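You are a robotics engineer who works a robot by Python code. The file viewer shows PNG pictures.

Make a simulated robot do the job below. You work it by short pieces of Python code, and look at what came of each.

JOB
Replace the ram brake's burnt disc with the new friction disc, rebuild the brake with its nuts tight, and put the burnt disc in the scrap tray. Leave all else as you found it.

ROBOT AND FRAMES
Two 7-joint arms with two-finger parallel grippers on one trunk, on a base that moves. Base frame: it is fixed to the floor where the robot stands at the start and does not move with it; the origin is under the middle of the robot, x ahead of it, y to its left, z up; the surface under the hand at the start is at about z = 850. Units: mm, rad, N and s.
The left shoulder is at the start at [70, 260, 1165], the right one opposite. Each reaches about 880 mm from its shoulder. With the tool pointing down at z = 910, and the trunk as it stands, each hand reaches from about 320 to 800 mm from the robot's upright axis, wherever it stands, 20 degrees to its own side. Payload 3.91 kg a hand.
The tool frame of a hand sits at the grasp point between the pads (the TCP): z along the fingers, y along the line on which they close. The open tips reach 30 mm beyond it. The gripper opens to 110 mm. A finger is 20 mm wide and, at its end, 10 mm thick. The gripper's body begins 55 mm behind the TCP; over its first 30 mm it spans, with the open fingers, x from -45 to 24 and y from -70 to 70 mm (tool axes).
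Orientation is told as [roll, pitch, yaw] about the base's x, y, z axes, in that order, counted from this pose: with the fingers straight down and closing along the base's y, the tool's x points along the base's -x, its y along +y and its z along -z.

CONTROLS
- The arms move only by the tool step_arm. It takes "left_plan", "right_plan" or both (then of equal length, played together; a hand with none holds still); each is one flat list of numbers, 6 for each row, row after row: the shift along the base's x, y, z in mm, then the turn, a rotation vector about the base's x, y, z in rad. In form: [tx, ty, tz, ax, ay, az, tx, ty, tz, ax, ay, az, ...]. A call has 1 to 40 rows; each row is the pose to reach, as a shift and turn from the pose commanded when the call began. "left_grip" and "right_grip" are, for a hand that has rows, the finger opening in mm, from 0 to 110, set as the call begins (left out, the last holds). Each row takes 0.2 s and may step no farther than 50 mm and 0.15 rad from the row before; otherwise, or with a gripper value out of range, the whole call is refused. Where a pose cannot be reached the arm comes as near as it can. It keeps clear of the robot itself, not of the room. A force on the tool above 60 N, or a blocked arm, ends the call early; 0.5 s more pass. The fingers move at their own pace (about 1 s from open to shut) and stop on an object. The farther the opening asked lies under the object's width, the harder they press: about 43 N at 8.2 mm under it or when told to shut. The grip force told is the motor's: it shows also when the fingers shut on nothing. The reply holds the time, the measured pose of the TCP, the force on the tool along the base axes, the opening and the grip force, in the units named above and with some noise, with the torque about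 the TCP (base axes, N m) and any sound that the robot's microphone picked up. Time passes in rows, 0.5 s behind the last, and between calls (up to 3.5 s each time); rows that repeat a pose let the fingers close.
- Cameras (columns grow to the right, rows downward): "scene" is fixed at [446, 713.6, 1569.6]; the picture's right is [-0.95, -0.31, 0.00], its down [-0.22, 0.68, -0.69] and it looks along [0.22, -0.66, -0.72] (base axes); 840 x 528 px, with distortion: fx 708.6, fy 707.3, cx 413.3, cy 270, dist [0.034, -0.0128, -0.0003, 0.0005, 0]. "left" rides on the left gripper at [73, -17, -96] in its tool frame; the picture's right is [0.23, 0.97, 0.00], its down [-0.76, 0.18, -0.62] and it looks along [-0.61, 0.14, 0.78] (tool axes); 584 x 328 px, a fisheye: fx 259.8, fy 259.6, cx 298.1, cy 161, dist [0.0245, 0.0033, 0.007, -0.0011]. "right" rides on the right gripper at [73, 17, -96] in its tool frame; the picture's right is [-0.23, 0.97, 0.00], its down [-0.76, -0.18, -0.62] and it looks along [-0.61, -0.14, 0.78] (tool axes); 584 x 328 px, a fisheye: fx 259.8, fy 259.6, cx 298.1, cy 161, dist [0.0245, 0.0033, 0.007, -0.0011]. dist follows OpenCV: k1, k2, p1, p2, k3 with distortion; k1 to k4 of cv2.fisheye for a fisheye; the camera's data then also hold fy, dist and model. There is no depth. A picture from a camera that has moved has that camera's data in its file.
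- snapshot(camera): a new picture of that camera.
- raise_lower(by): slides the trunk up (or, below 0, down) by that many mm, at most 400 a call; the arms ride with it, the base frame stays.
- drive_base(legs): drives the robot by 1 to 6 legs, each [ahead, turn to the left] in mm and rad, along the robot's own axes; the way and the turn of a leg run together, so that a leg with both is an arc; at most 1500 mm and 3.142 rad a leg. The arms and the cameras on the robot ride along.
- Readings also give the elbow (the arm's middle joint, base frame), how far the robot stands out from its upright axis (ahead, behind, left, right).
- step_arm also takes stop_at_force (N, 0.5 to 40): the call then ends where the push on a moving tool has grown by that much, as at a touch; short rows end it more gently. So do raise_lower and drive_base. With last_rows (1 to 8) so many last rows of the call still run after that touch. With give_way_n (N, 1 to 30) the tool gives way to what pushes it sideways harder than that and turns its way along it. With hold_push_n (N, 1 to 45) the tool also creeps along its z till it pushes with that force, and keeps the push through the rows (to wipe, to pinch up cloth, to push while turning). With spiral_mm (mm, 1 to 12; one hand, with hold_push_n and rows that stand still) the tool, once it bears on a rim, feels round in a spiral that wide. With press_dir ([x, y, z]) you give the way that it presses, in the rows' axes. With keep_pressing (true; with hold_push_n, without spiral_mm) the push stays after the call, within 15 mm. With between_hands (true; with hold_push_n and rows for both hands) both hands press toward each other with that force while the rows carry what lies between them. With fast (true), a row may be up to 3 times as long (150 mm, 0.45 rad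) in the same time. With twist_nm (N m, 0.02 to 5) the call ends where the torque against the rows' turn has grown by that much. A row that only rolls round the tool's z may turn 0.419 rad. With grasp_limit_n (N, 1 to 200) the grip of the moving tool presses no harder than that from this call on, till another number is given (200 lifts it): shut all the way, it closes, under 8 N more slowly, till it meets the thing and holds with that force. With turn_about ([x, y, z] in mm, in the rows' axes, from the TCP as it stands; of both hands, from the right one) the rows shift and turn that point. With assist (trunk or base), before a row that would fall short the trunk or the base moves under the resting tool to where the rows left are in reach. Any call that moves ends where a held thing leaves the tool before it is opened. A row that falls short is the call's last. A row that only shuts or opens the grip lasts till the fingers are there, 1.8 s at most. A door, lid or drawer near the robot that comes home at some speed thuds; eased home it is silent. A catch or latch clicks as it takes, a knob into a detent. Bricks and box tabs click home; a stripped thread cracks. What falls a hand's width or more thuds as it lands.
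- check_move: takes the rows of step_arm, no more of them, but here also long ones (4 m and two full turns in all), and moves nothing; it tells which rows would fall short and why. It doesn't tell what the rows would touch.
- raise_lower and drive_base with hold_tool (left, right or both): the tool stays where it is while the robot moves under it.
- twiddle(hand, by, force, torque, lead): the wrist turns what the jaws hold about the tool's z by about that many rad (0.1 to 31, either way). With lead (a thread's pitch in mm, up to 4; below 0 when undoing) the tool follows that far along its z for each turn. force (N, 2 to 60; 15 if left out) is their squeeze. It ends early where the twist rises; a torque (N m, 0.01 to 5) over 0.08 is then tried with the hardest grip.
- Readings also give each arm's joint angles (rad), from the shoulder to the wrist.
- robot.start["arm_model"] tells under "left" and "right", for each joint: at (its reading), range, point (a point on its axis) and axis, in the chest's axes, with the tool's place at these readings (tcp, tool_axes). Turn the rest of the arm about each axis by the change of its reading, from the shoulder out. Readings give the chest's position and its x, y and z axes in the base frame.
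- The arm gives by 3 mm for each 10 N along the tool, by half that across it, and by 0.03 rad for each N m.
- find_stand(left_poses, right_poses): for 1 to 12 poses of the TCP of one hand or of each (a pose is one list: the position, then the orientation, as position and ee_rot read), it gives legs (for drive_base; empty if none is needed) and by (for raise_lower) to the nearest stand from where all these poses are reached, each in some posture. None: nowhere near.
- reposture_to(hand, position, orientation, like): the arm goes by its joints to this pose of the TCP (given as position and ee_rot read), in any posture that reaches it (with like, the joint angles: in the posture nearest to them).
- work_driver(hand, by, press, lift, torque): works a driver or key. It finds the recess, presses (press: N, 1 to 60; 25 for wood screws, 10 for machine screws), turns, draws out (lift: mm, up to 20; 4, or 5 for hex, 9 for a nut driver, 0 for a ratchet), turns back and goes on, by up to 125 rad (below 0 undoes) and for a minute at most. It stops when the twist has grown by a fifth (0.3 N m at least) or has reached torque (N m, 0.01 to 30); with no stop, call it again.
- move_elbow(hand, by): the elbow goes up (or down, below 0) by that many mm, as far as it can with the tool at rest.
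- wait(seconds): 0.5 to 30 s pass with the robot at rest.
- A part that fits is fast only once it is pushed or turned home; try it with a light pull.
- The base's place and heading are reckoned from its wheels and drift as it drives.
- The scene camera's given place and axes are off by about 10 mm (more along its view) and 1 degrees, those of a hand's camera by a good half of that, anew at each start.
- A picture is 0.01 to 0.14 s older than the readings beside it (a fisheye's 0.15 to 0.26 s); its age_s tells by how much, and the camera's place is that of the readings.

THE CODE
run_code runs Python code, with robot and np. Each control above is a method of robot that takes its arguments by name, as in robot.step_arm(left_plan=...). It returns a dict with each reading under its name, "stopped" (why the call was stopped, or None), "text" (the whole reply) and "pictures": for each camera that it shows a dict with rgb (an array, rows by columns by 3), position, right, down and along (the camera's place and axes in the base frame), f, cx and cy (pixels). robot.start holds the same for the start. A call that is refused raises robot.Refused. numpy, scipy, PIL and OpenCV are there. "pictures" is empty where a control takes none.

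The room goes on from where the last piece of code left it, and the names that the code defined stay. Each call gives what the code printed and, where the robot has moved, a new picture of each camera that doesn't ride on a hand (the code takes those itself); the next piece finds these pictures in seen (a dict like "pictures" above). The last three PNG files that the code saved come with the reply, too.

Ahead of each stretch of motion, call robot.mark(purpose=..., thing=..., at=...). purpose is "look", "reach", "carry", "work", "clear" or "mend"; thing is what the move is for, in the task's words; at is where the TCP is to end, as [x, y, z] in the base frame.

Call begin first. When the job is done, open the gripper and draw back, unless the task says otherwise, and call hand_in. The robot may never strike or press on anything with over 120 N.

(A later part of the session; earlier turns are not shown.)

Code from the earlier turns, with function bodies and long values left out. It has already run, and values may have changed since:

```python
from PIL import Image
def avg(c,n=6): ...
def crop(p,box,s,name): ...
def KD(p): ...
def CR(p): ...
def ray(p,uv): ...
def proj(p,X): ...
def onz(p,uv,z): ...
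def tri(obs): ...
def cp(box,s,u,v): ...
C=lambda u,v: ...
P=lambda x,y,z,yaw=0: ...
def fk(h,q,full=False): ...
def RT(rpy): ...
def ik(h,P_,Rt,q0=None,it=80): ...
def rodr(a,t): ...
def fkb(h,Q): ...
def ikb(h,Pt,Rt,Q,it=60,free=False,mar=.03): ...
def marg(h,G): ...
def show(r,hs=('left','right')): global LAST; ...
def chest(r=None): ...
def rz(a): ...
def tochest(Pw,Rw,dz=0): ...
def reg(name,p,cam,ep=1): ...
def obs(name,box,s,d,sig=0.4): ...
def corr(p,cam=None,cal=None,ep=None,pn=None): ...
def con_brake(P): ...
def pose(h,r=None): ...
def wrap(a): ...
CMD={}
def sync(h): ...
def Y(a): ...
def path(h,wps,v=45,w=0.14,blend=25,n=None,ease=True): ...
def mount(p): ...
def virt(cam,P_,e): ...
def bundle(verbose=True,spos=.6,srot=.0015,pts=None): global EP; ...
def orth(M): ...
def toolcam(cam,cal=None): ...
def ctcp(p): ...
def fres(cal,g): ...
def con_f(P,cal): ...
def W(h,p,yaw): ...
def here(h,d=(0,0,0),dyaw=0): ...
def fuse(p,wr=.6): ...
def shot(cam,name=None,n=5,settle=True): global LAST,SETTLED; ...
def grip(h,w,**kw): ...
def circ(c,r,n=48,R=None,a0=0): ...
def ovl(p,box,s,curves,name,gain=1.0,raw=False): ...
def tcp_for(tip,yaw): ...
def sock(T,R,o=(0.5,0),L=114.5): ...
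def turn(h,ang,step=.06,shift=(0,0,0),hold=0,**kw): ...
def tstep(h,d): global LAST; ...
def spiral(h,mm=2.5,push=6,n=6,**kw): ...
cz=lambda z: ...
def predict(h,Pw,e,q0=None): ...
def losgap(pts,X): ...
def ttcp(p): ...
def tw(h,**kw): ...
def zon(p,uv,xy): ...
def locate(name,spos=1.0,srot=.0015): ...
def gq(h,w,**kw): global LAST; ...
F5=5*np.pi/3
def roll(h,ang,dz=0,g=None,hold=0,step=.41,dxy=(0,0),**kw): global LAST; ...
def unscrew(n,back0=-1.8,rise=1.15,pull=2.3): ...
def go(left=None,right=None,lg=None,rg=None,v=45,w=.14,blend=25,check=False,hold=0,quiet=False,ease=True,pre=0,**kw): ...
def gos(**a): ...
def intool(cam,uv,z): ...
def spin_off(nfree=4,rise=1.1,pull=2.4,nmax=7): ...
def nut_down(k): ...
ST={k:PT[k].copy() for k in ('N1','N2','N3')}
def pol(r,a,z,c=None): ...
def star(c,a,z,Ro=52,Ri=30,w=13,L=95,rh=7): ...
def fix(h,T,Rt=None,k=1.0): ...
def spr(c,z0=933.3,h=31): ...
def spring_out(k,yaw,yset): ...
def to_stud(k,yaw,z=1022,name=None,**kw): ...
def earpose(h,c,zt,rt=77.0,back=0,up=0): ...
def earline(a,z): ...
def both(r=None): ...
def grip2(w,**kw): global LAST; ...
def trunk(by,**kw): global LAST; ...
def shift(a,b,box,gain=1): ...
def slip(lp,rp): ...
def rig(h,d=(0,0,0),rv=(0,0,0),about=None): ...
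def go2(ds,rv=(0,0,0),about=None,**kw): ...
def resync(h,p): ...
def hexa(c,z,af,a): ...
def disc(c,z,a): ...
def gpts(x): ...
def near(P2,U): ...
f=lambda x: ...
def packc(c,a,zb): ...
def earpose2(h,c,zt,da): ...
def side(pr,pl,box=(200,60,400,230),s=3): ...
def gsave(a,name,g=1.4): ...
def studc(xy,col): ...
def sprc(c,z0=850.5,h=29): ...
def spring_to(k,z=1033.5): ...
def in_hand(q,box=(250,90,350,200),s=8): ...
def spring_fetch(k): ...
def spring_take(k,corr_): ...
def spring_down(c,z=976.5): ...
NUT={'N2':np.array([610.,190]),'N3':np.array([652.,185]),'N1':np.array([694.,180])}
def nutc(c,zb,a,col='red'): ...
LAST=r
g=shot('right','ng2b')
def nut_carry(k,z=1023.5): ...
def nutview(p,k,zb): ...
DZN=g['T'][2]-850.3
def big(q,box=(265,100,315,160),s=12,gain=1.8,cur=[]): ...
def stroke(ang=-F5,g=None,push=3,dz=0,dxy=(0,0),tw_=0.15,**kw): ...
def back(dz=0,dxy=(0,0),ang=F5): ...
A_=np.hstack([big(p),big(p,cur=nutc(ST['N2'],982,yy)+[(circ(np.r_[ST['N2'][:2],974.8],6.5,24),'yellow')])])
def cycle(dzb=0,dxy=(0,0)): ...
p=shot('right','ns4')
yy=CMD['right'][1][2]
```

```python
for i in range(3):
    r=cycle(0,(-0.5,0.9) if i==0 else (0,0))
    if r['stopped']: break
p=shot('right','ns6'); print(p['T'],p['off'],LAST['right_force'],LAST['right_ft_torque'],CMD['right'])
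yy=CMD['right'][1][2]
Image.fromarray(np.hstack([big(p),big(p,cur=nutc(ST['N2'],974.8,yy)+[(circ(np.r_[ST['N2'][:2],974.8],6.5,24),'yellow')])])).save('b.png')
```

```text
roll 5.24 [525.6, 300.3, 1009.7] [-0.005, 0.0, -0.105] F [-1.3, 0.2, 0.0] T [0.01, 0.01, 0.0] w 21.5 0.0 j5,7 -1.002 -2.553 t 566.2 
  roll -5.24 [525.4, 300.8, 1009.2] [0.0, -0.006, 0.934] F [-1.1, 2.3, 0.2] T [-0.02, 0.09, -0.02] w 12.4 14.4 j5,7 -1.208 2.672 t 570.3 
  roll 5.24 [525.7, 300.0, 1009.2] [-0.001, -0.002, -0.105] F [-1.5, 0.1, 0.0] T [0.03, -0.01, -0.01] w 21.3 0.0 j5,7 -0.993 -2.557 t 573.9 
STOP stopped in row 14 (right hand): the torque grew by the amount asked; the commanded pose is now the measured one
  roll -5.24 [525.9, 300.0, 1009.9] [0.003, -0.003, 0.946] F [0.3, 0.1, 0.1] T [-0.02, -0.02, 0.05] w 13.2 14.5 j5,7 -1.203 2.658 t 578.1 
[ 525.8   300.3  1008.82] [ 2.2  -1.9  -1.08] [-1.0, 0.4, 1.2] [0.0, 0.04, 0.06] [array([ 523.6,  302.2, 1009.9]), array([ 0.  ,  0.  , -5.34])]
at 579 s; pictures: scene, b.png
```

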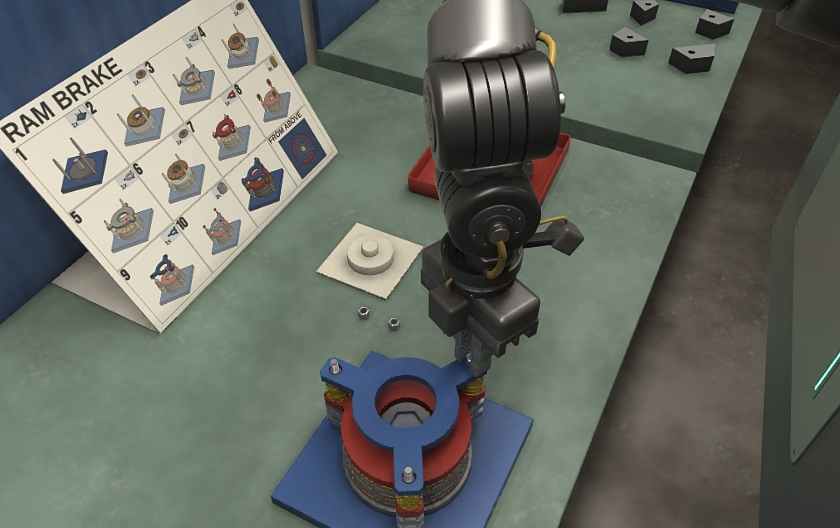

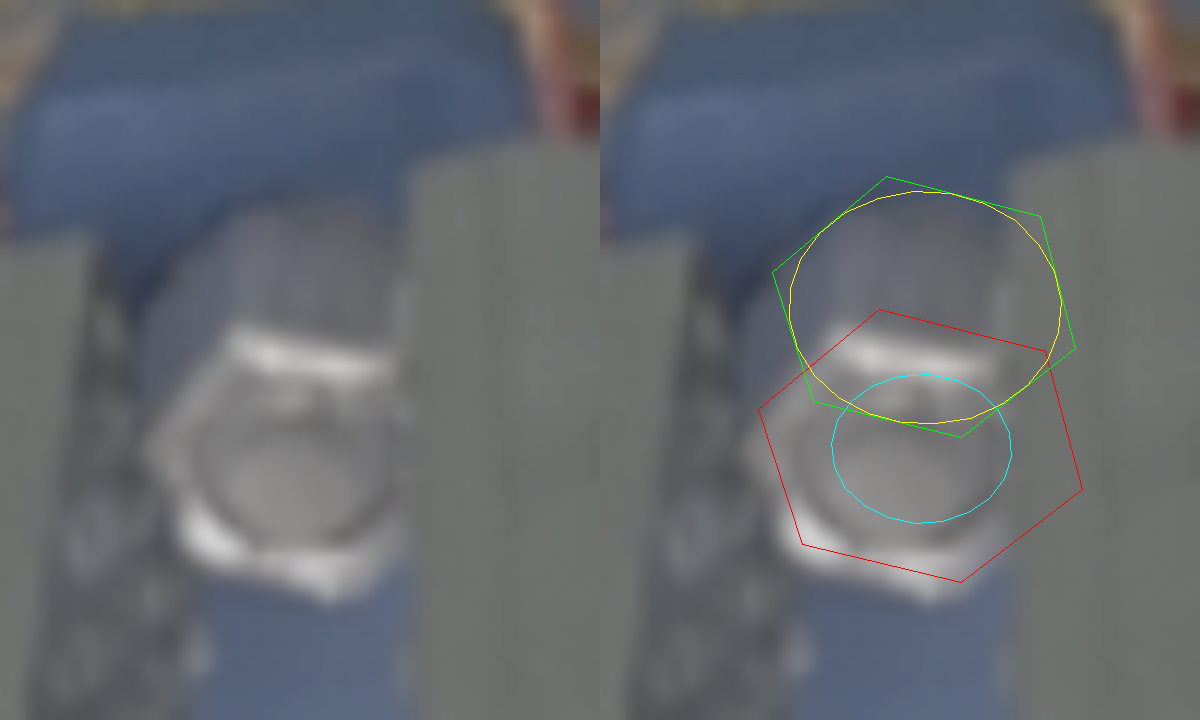

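```python
def nut_fetch(k,yn):
    p=shot('right',settle=False); resync('right',p)
    robot.mark(purpose='clear',thing='nut',at=[float(a) for a in CMD['right'][0][:2]]+[1035.])
    gq('right',24)
    robot.mark(purpose='reach',thing='nut',at=[float(a) for a in NUT[k]]+[882.])
    p0=CMD['right'][0]*[1,1,0]; y=CMD['right'][1][2]; t=np.r_[NUT[k],0]
    wp=[(p0+[0,0,1042],Y(y)),(p0*.15+t*.85+[0,0,1034],Y(y+(yn-y)*.7)),(t+[0,0,950],Y(yn)),(t+[0,0,904],Y(yn))]
    try: gos(right=wp,v=40,w=.25,blend=14)
    except robot.Refused as e:
        print('refused',e); gos(right=wp,v=40,blend=14)
    p=shot('right','nh'+k); print(p['T'],p['off'])
    ovl(p,(230,60,370,180),7,nutc(NUT[k],850.3,-2.75),'a.png',gain=1.3); return p
p=nut_fetch('N3',-2.75)
```

```text
grip 23.5 0.0 F [0.9, 0.6, -0.3] T [0.01, 0.01, -0.01]  t 579.4
14 rows: every row is in reach
refused row 3 steps farther than a row can; nothing moved
22 rows: every row is in reach
right [651.3, 188.1, 903.6] [0.0, 0.001, -2.75] F [-0.9, 0.0, 1.1] T [-0.01, -0.01, -0.03] w 23.5 0.0 q [1.637, 0.271, -2.201, 1.735, -0.956, -0.031, -0.579]
  meas-cmd [ 0.7  2.4 -0.4] [0. 1. 0.]
[650.78 186.34 903.32] [ 0.18  0.64 -0.68]
at 585 s; pictures: scene, a.png
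```

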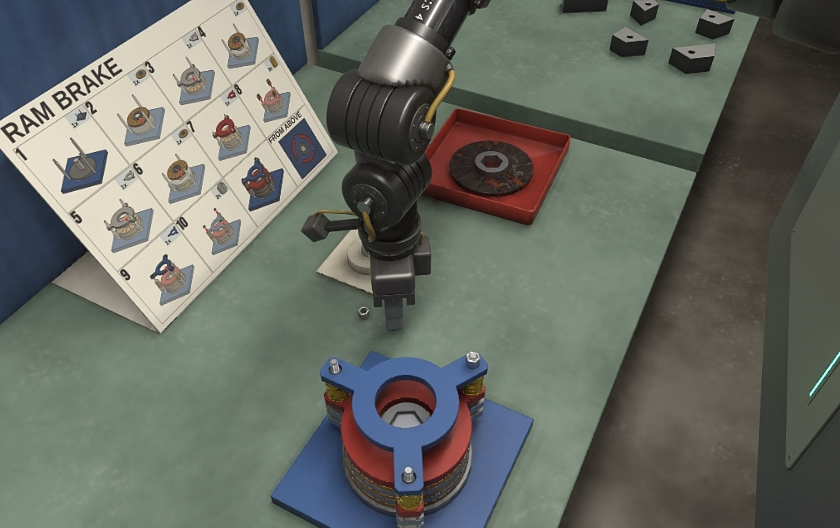

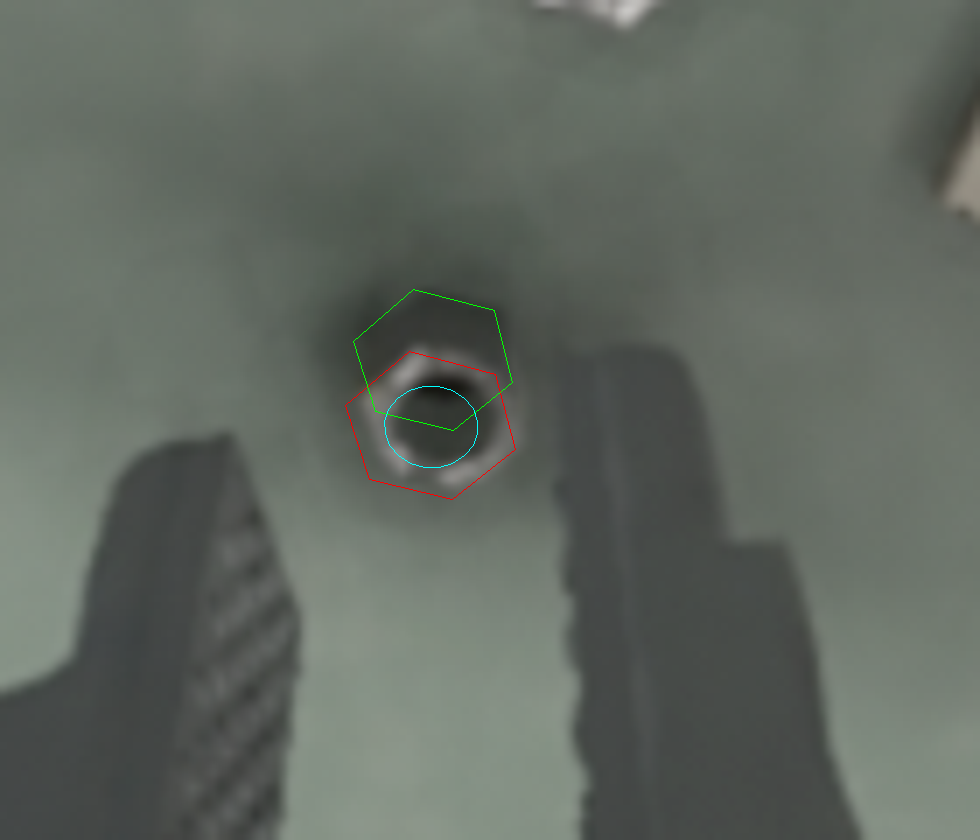

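```python
NUT['N3']=np.array([650.9,185.2])
def nut_take(k,c):
    global g,DZN
    y=CMD['right'][1][2]
    r=go(right=[(np.r_[NUT[k]+c,882.0],Y(y))],v=5,stop_at_force=5,ease=False)
    gq('right',0,grasp_limit_n=15)
    g=shot('right','ng'+k); DZN=g['T'][2]-850.3; print(g['T'],g['w'],LAST['right_finger_force'],DZN)
    p=nut_carry(k,1022.5)
    yy=CMD['right'][1][2]
    Image.fromarray(np.hstack([big(g,(265,90,315,160),cur=nutc(g['T'],850.3,y)),big(p,(265,90,315,160),cur=nutc(p['T'],p['T'][2]-DZN,yy)+[(circ(np.r_[ST[k][:2],974.8],6.5,24),'yellow'),(circ(np.r_[p['T'][:2],974.8],6.5,24),'magenta')])])).save('b.png')
    return p
p=nut_take('N3',[0,-0.5])
```

```text
right [648.5, 185.4, 882.3] [0.0, 0.001, -2.752] F [0.0, -0.2, 0.4] T [-0.01, 0.0, -0.01] w 23.5 0.1 q [1.56, 0.286, -2.157, 1.693, -0.984, -0.077, -0.628]
  meas-cmd [-2.4  0.7  0.3] [ 0.  1. -2.]
  grip 12.3 14.0 F [0.3, -1.0, 0.2] T [-0.02, -0.01, -0.04]  t 587.4
[649.75 186.3  881.44] 12.2 14.1 31.135518666594407
18 rows: every row is in reach
right [654.9, 347.5, 1024.9] [-0.004, -0.001, -0.617] F [0.0, -0.3, 0.1] T [0.01, 0.02, 0.03] w 12.2 13.4 q [1.927, -0.12, -2.164, 1.637, -0.918, 0.314, -2.393]
  meas-cmd [ 0.34 -0.87  0.4 ] [-4. -1. -7.]
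[ 653.79  349.27 1024.42] [-0.78  0.9  -0.08] 12.2
at 592 s; pictures: scene, b.png
```

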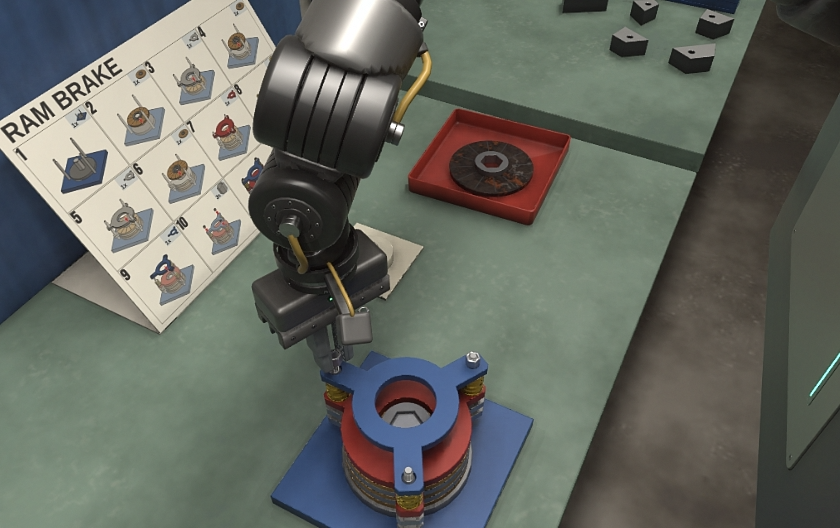

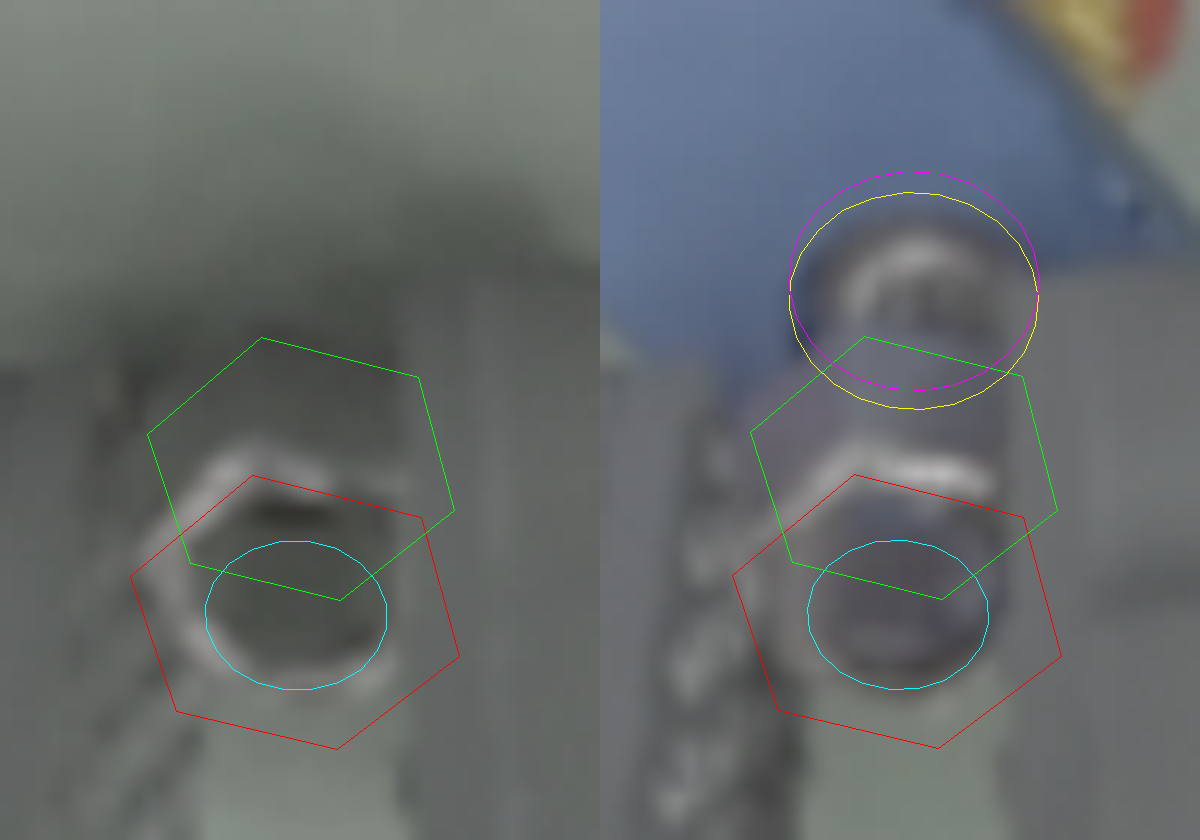

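```python
t=CMD['right'][0].copy(); t[:2]+=[1.7,-1.3]
r=go(right=[(np.r_[t[:2],1022.5],Y(-0.61)),(np.r_[t[:2],1013],Y(-0.61))],v=1.4,blend=0.3,stop_at_force=3,ease=False); print(CMD['right'])
p=shot('right','nlN3'); print(p['T'],p['off'],LAST['right_force'])
def nv(p,k,zb=None):
    yy=CMD['right'][1][2]
    Image.fromarray(np.hstack([big(p,(265,90,315,160)),big(p,(265,90,315,160),cur=nutc(p['T'],zb or p['T'][2]-DZN,yy)+[(circ(np.r_[ST[k][:2],974.8],6.5,24),'yellow'),(circ(np.r_[p['T'][:2],974.8],6.5,24),'magenta')])])).save('b.png')
nv(p,'N3')
```

```text
STOPPED: stopped in row 9 (right hand): the force on the tool changed by as much as was asked; the commanded pose now lies on the row's line, as far along as the tool got
right [656.8, 348.5, 1014.3] [-0.004, -0.003, -0.609] F [-1.3, -0.8, 0.6] T [-0.01, 0.03, 0.01] w 12.2 13.8 q [1.908, -0.124, -2.178, 1.623, -0.909, 0.304, -2.41]
[array([ 656.26,  347.07, 1014.31]), array([ 0.  ,  0.  , -0.61])]
[ 656.89  347.95 1013.31] [ 0.63  0.88 -0.99] [-0.5, -0.7, 0.0]
at 596 s; pictures: scene, b.png
```

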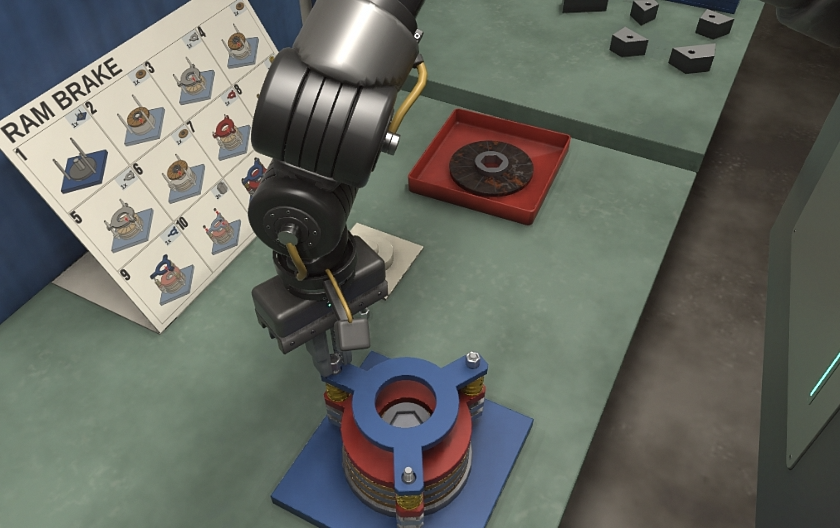

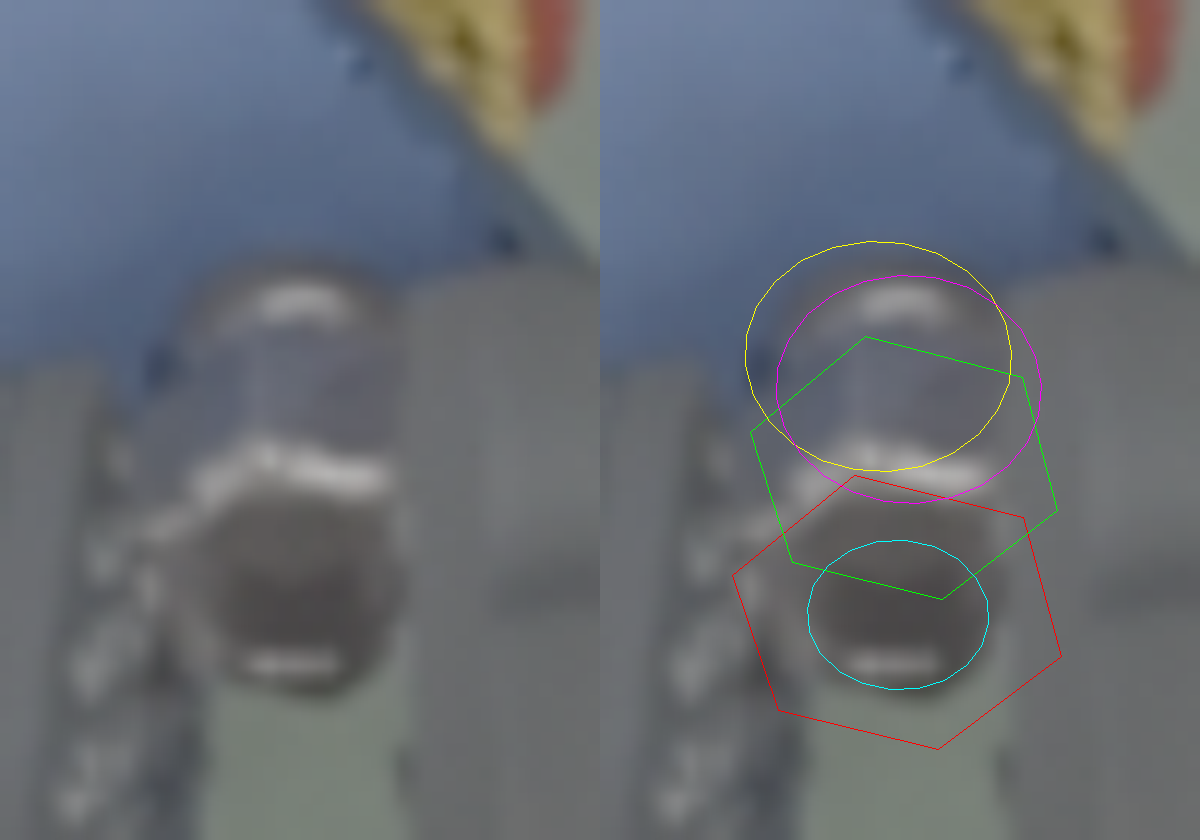

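```python
robot.mark(purpose='work',thing='nut: run it down the stud',at=[654.6,348.4,1007.])
off=np.array([-1.15,0.8,0]); c=CMD['right'][0]+off
try:
    r=stroke(turn_about=[float(off[0]),float(off[1]),-25.])
    CMD['right'][0][:2]=(c-rz(-F5)@off)[:2]
except robot.Refused as e: print('refused',e)
p=shot('right','ns1N3'); print(p['T'],p['off'],LAST['right_force']); nv(p,'N3')
```

```text
roll -5.24 [656.2, 349.2, 1013.4] [-0.001, -0.001, 0.434] F [-1.1, 1.1, 2.6] T [-0.04, 0.03, 0.03] w 12.2 13.8 j5,7 -1.482 2.621 t 598.8 
[ 656.46  349.   1012.78] [ 0.08  0.54 -0.62] [-2.4, 0.1, 2.9]
at 599 s; pictures: scene, b.png
```

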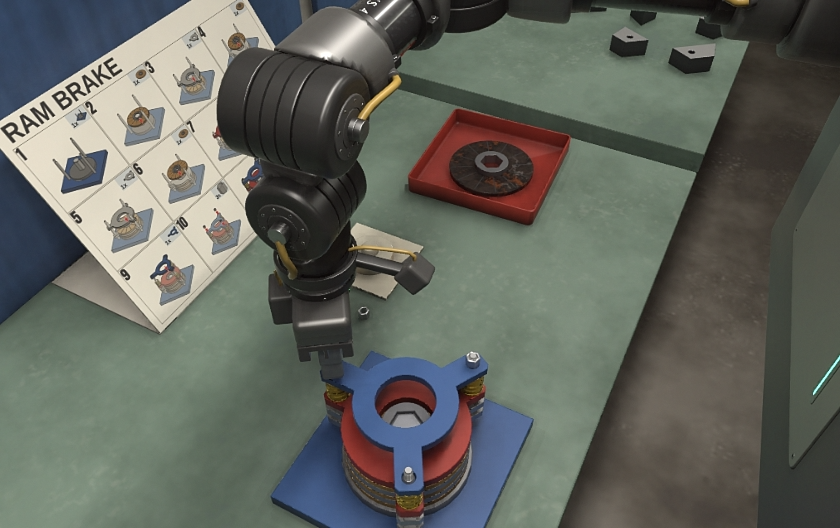

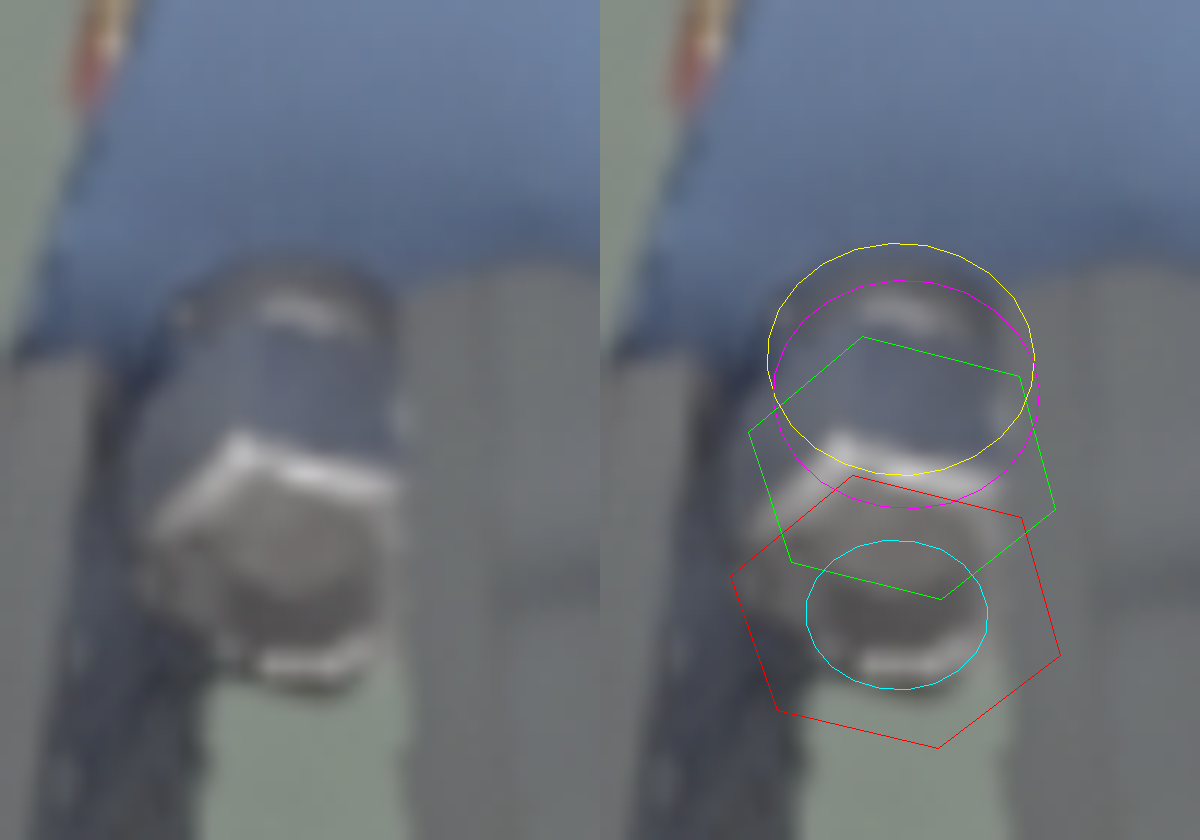

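```python
d=(c-CMD['right'][0])[:2]+[-0.3,0]; print(d)
r=cycle(0.6,tuple(d))
if not r['stopped']: r=cycle(0)
p=shot('right','ns3N3'); print(p['T'],p['off'],LAST['right_force']); nv(p,'N3')
```

```text
[-1.57 -0.6 ]
  roll 5.24 [656.0, 348.0, 1013.1] [0.0, -0.003, -0.607] F [-0.7, 0.5, -0.5] T [-0.02, 0.0, -0.02] w 21.5 0.1 j5,7 -0.869 -2.391 t 603.2 
  roll -5.24 [654.7, 348.5, 1012.0] [0.001, -0.003, 0.435] F [-0.3, 0.1, 0.6] T [-0.07, -0.01, 0.01] w 12.4 12.7 j5,7 -1.258 2.695 t 607.3 
  roll 5.24 [654.7, 347.8, 1012.0] [-0.002, -0.001, -0.609] F [-0.7, -0.3, 0.2] T [0.02, 0.02, -0.01] w 21.5 0.0 j5,7 -0.843 -2.377 t 610.8 
  roll -5.24 [654.8, 349.5, 1011.4] [-0.002, 0.003, 0.434] F [-1.6, -0.1, 0.6] T [-0.04, 0.01, -0.01] w 12.7 12.3 j5,7 -1.251 2.7 t 615.4 
[ 655.02  349.01 1010.87] [ 0.21  1.14 -1.05] [-0.6, -0.7, -0.4]
at 616 s; pictures: scene, b.png
```

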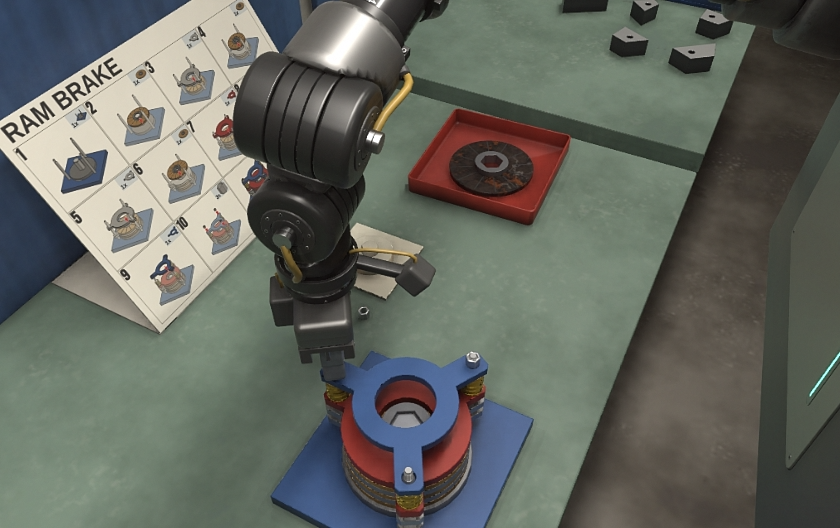

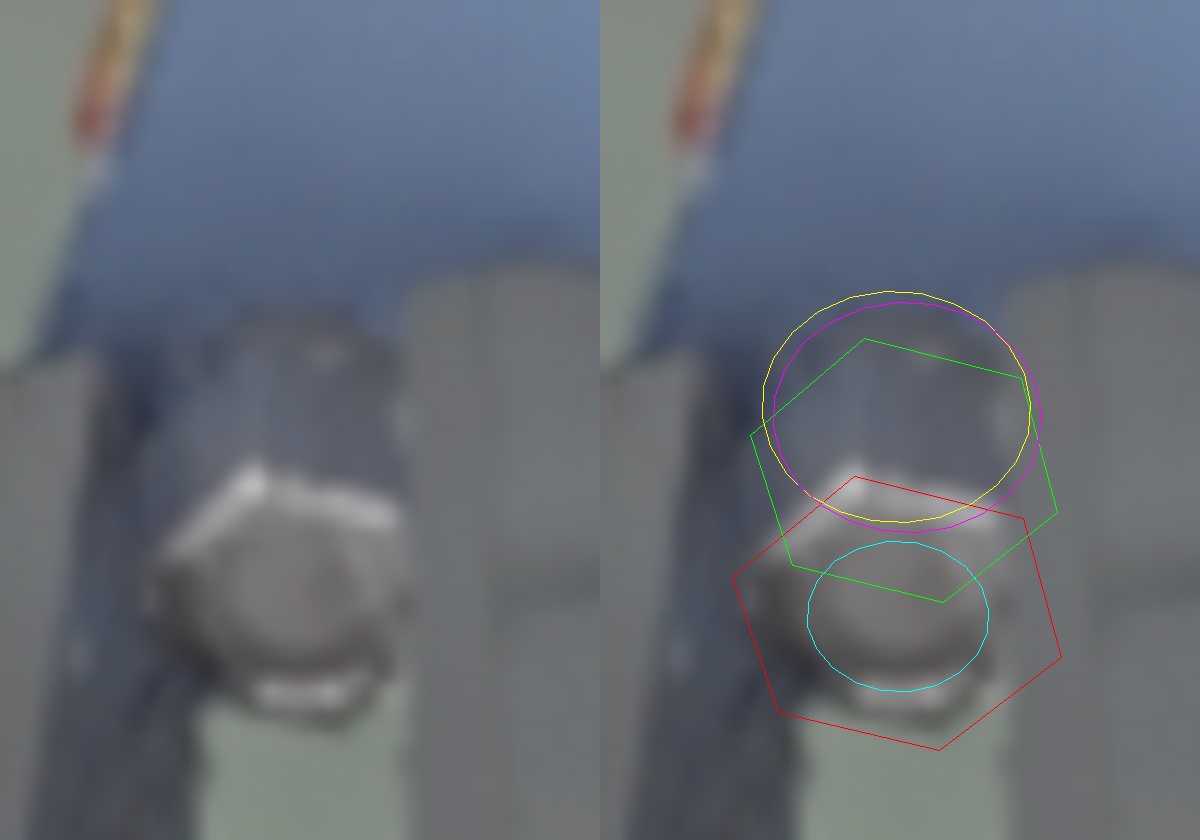

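```python
for i in range(4):
    r=cycle(0.2)
    if r['stopped']: break
    if r['right_grip_width']>13.6: print('cammed'); break
p=shot('right','ns6N3'); print(p['T'],p['off'],LAST['right_force'],LAST['right_ft_torque'],CMD['right']); nv(p,'N3',974.8)
```

```text
roll 5.24 [655.2, 349.1, 1012.2] [0.003, 0.0, -0.61] F [-1.2, 0.7, -0.8] T [-0.01, -0.01, 0.01] w 21.8 0.1 j5,7 -0.887 -2.4 t 619.4 
  roll -5.24 [655.2, 349.1, 1011.7] [0.001, 0.008, 0.43] F [-2.2, 0.1, 0.2] T [0.07, 0.07, 0.03] w 12.5 14.1 j5,7 -1.253 2.697 t 623.5 
  roll 5.24 [655.2, 348.6, 1010.7] [0.001, 0.0, -0.609] F [1.0, 0.0, -0.1] T [-0.03, -0.03, 0.0] w 21.5 0.1 j5,7 -0.894 -2.402 t 627.0 
  roll -5.24 [655.3, 348.4, 1010.4] [0.003, 0.001, 0.433] F [-3.2, 2.0, 0.9] T [0.01, 0.06, 0.01] w 12.6 14.2 j5,7 -1.22 2.709 t 631.1 
  roll 5.24 [655.8, 348.3, 1009.4] [-0.001, 0.0, -0.61] F [-0.5, 0.1, 0.4] T [-0.01, 0.02, -0.03] w 21.4 0.0 j5,7 -0.86 -2.388 t 635.5 
STOP stopped in row 14 (right hand): the torque grew by the amount asked; the commanded pose is now the measured one
  roll -5.24 [656.5, 348.9, 1009.8] [-0.002, -0.003, 0.568] F [0.1, -1.4, 0.5] T [0.01, -0.02, 0.05] w 13.8 11.3 j5,7 -1.243 2.566 t 639.8 
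[ 656.    348.83 1009.02] [ 1.19  0.96 -0.78] [2.4, -0.1, 0.7] [-0.02, -0.06, 0.08] [array([ 654.81,  347.87, 1009.8 ]), array([ 0.  ,  0.  , -5.72])]
at 640 s; pictures: scene, b.png
```

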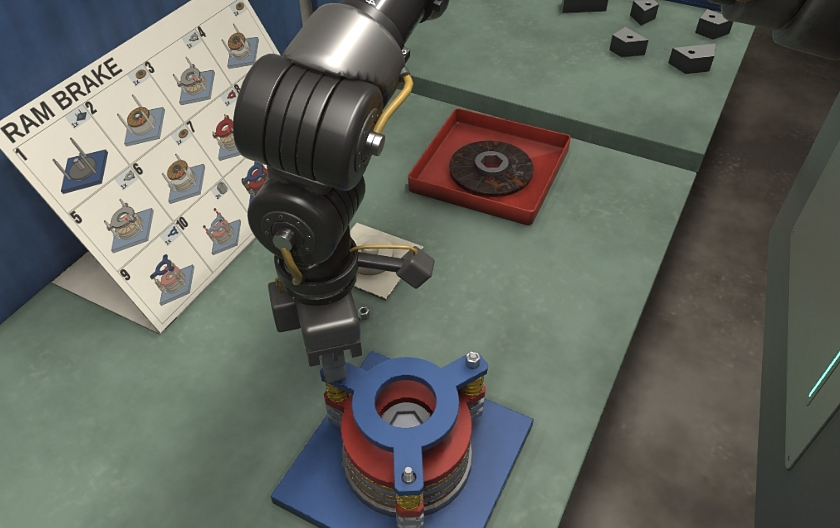

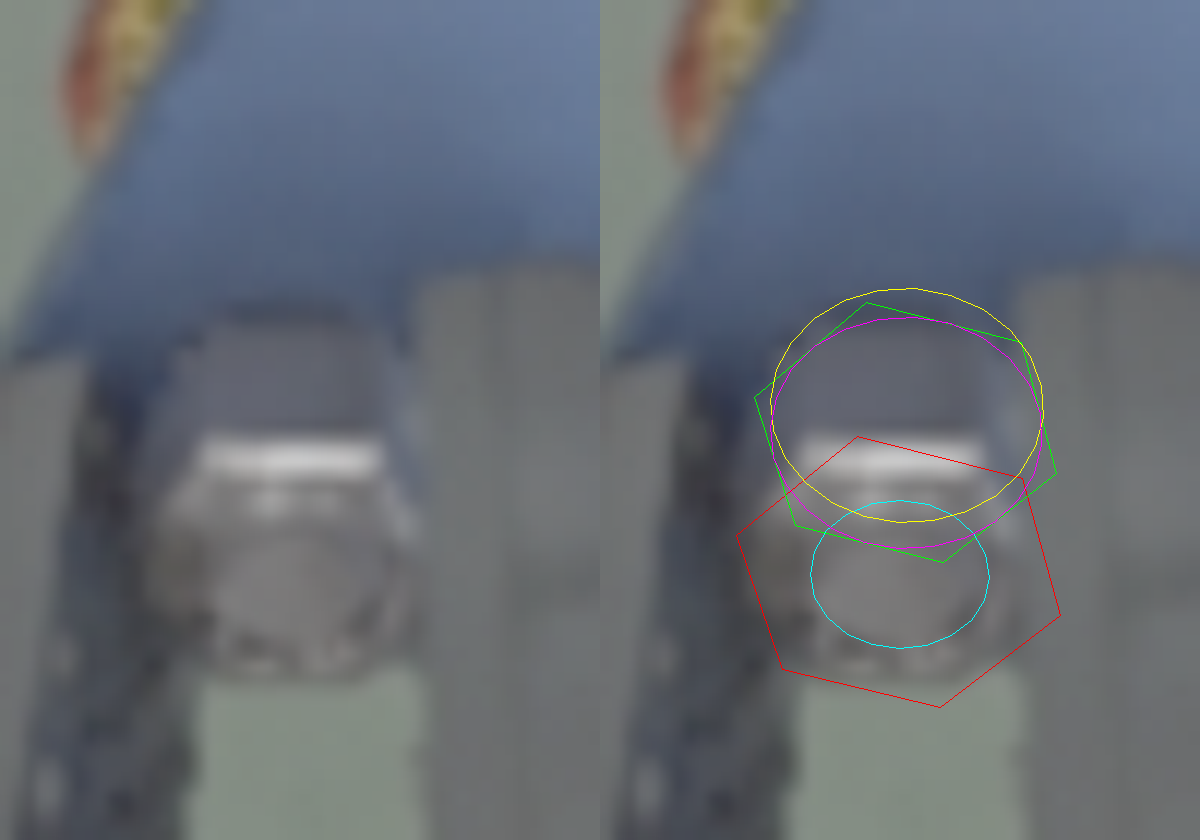

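```python
def nut_fetch(k,yn):
    p=shot('right',settle=False); resync('right',p)
    robot.mark(purpose='clear',thing='nut',at=[float(a) for a in CMD['right'][0][:2]]+[1035.])
    gq('right',24)
    robot.mark(purpose='reach',thing='nut',at=[float(a) for a in NUT[k]]+[882.])
    p0=CMD['right'][0]*[1,1,0]; y=CMD['right'][1][2]; t=np.r_[NUT[k],0]
    wp=[(p0+[0,0,1042],Y(y)),(p0*.25+t*.75+[0,0,1034],Y(y+(yn-y)*.6)),(t+[0,0,950],Y(yn-.1)),(t+[0,0,904],Y(yn))]
    gos(right=wp,v=40,blend=14)
    p=shot('right','nh'+k); print(p['T'],p['off'])
    ovl(p,(230,60,370,180),7,nutc(NUT[k],850.3,-2.75),'a.png',gain=1.3); return p
p=nut_fetch('N1',-2.75)
```

```text
grip 23.7 0.0 F [-0.6, -0.1, -0.5] T [0.02, -0.01, -0.01]  t 640.9
24 rows: every row is in reach
right [693.3, 180.3, 905.0] [-0.001, 0.003, -2.756] F [0.6, 0.0, -0.8] T [-0.01, -0.02, 0.03] w 23.7 0.1 q [1.618, 0.257, -2.196, 1.559, -0.956, 0.051, -0.702]
  meas-cmd [-0.5  0.   1. ] [-1.  3. -6.]
[693.28 179.78 904.16] [-0.52 -0.52  0.16]
at 647 s; pictures: scene, a.png
```

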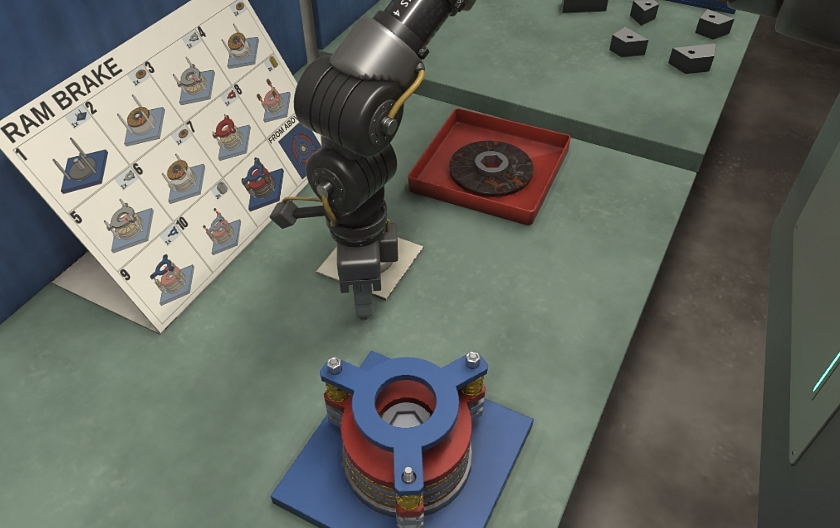

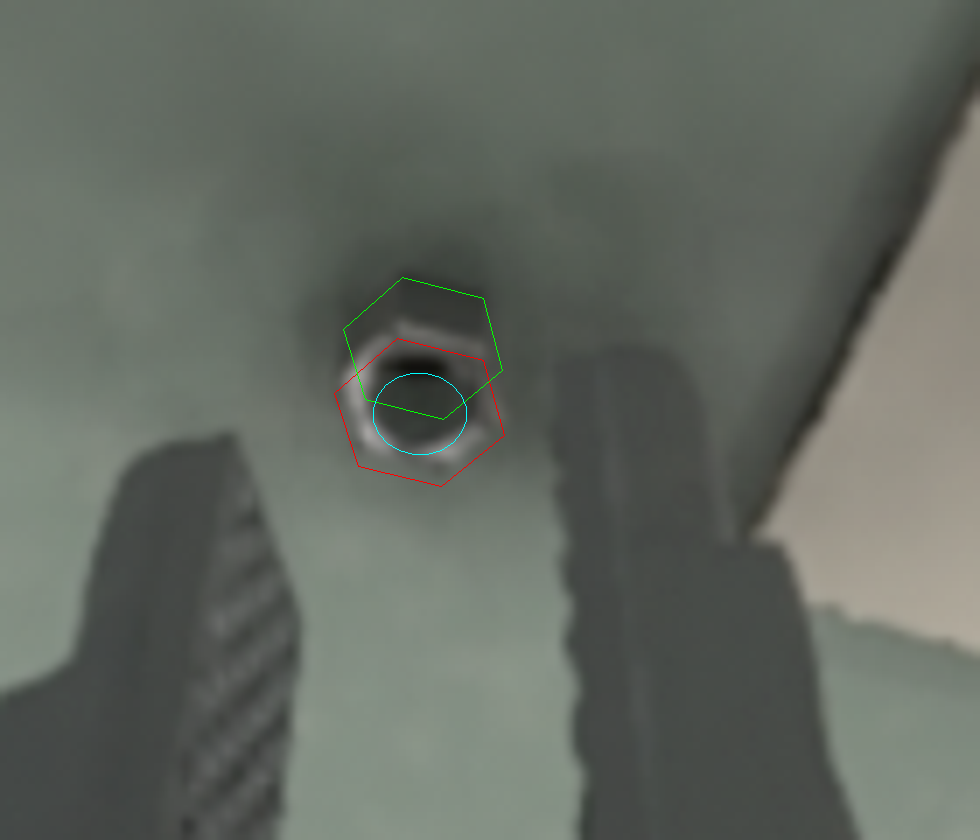

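```python
NUT['N1']=np.array([695.2,180.9])
p=nut_take('N1',[0.4,0.3])
```

```text
right [695.6, 181.7, 883.7] [-0.001, 0.002, -2.756] F [0.6, 0.5, -1.0] T [0.03, -0.01, 0.02] w 23.7 0.0 q [1.573, 0.237, -2.208, 1.501, -0.934, 0.042, -0.73]
  meas-cmd [0.  0.5 1.7] [-1.  2. -6.]
  grip 12.5 14.0 F [0.6, -1.4, 0.3] T [-0.04, 0.02, 0.0]  t 649.4
[695.65 180.46 881.25] 12.4 14.2 30.951317224605532
24 rows: every row is in reach
right [548.4, 437.2, 1023.1] [0.002, 0.002, 0.104] F [0.2, 0.1, -0.5] T [0.03, 0.0, 0.0] w 12.4 14.7 q [1.991, -0.36, -2.098, 1.775, -0.834, 0.26, -2.742]
  meas-cmd [ 0.14 -0.14 -1.4 ] [ 2.  2. -6.]
[ 548.31  436.76 1023.04] [ 0.05 -0.58 -1.46] 12.4
at 656 s; pictures: scene, b.png
```

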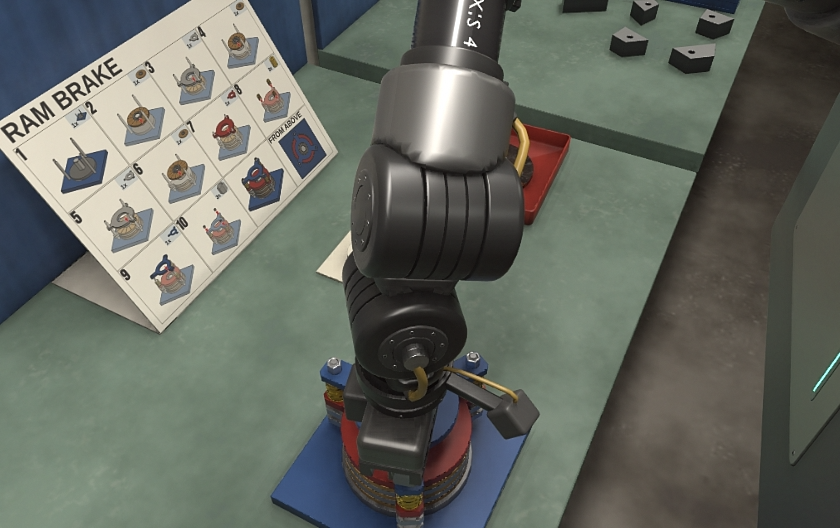

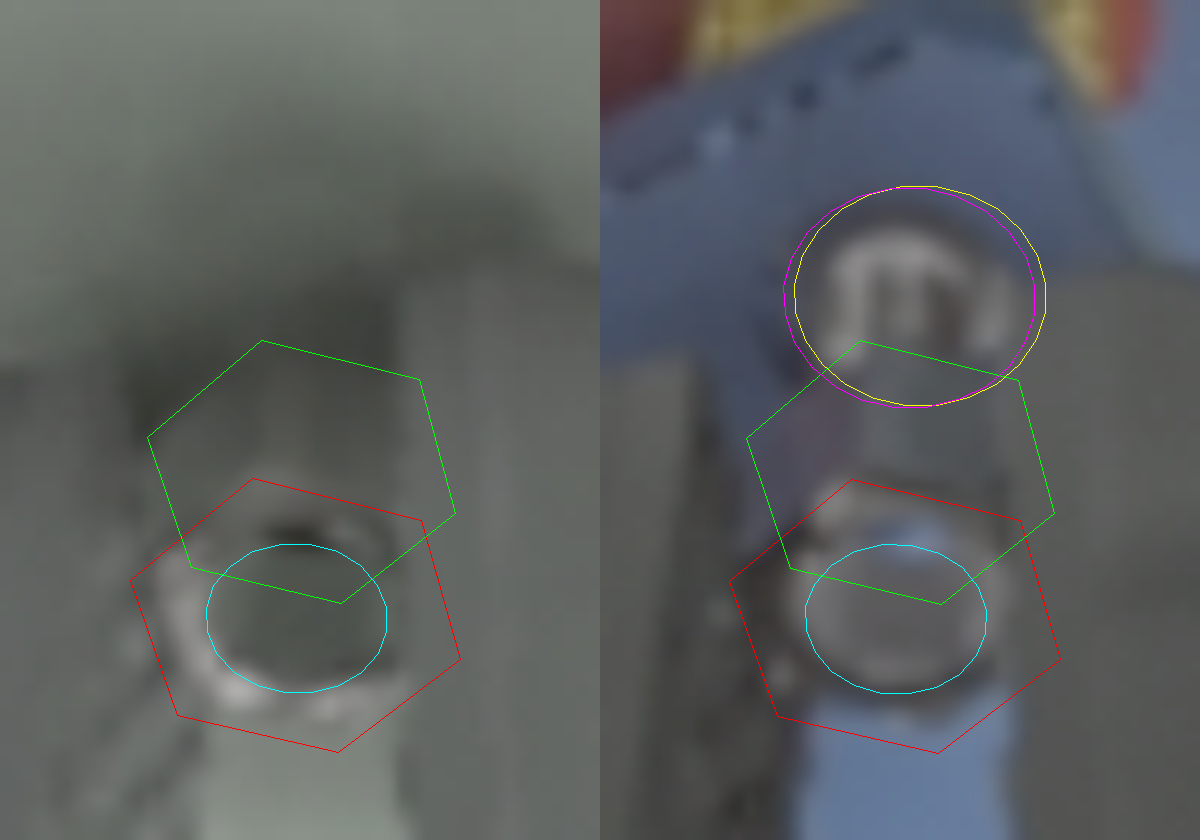

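```python
t=CMD['right'][0].copy(); t[:2]+=[0,-0.4]
r=go(right=[(np.r_[t[:2],1023],Y(0.11)),(np.r_[t[:2],1013],Y(0.11))],v=1.4,blend=0.3,stop_at_force=3,ease=False); print(CMD['right'])
p=shot('right','nlN1'); print(p['T'],p['off'],LAST['right_force'])
nv(p,'N1')
```

```text
STOPPED: stopped in row 9 (right hand): the force on the tool changed by as much as was asked; the commanded pose now lies on the row's line, as far along as the tool got
right [547.8, 437.1, 1016.7] [0.0, 0.002, 0.103] F [-0.2, -0.2, 1.0] T [0.02, -0.01, -0.07] w 12.4 13.8 q [1.96, -0.36, -2.1, 1.768, -0.852, 0.237, -2.751]
[array([ 548.26,  436.94, 1016.71]), array([0.  , 0.  , 0.11])]
[ 548.02  436.94 1015.85] [-0.23  0.   -0.85] [-0.9, 1.9, -0.2]
at 659 s; pictures: scene, b.png
```

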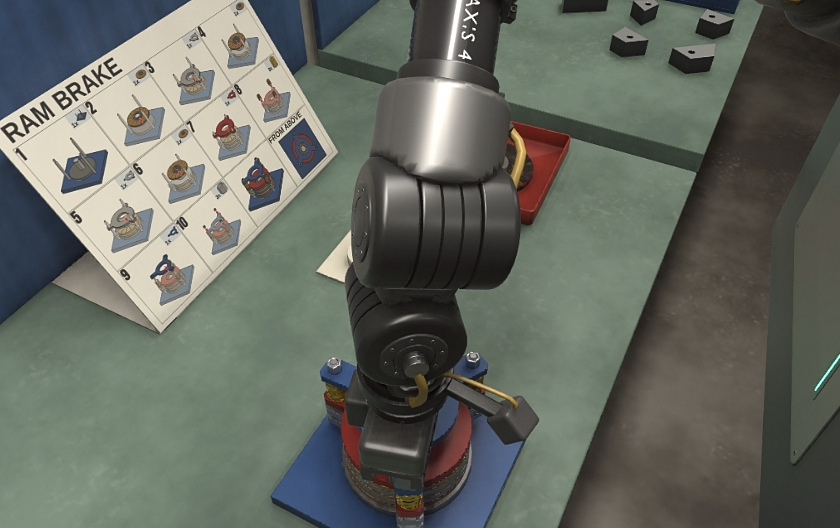

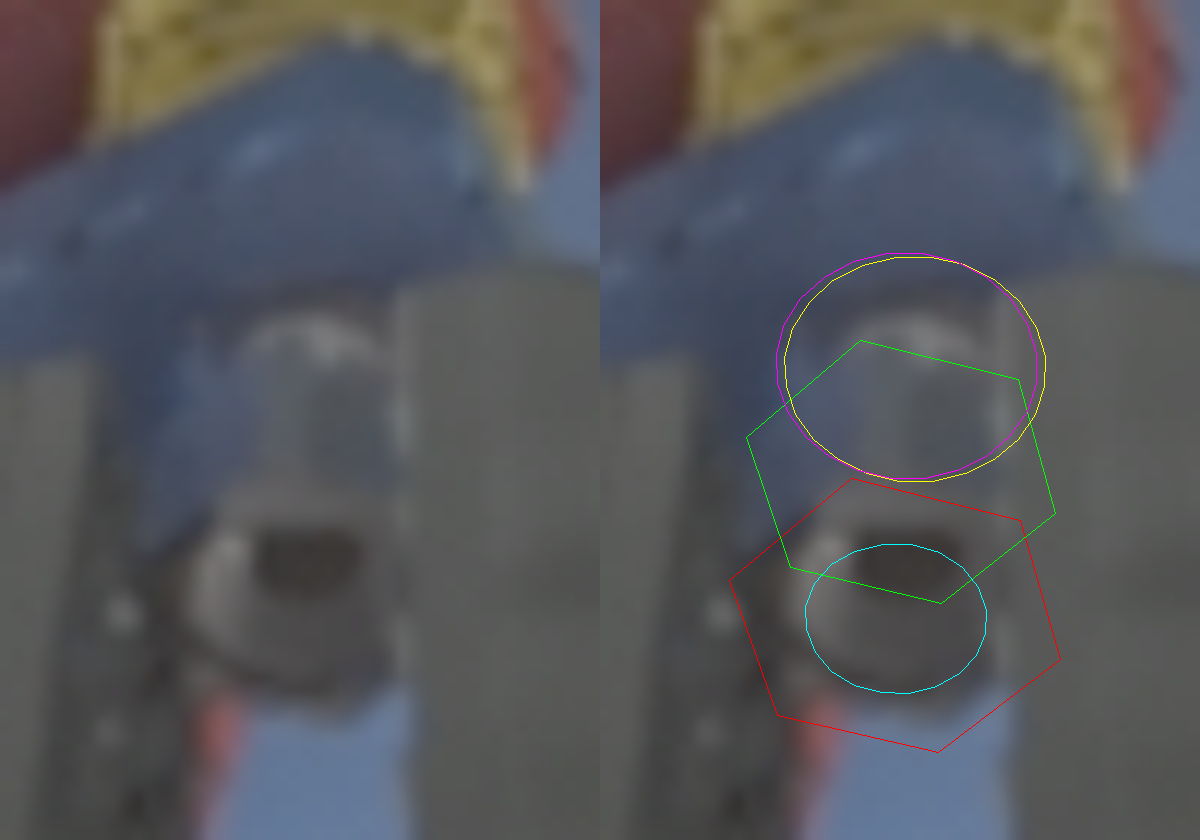

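```python
robot.mark(purpose='work',thing='nut: run it down the stud',at=[548.3,437.3,1008.])
r=stroke(dxy=(-0.1,0.2))
p=shot('right','ns1N1'); print(p['T'],p['off'],LAST['right_force']); nv(p,'N1')
```

```text
roll -5.24 [547.5, 435.9, 1013.3] [-0.002, 0.003, 1.147] F [1.2, 1.0, 2.9] T [-0.02, 0.0, 0.01] w 12.4 14.7 j5,7 -1.482 2.302 t 661.9 
[ 548.02  436.27 1013.39] [-0.13 -0.87  0.09] [0.5, 1.1, 3.1]
at 662 s; pictures: scene, b.png
```

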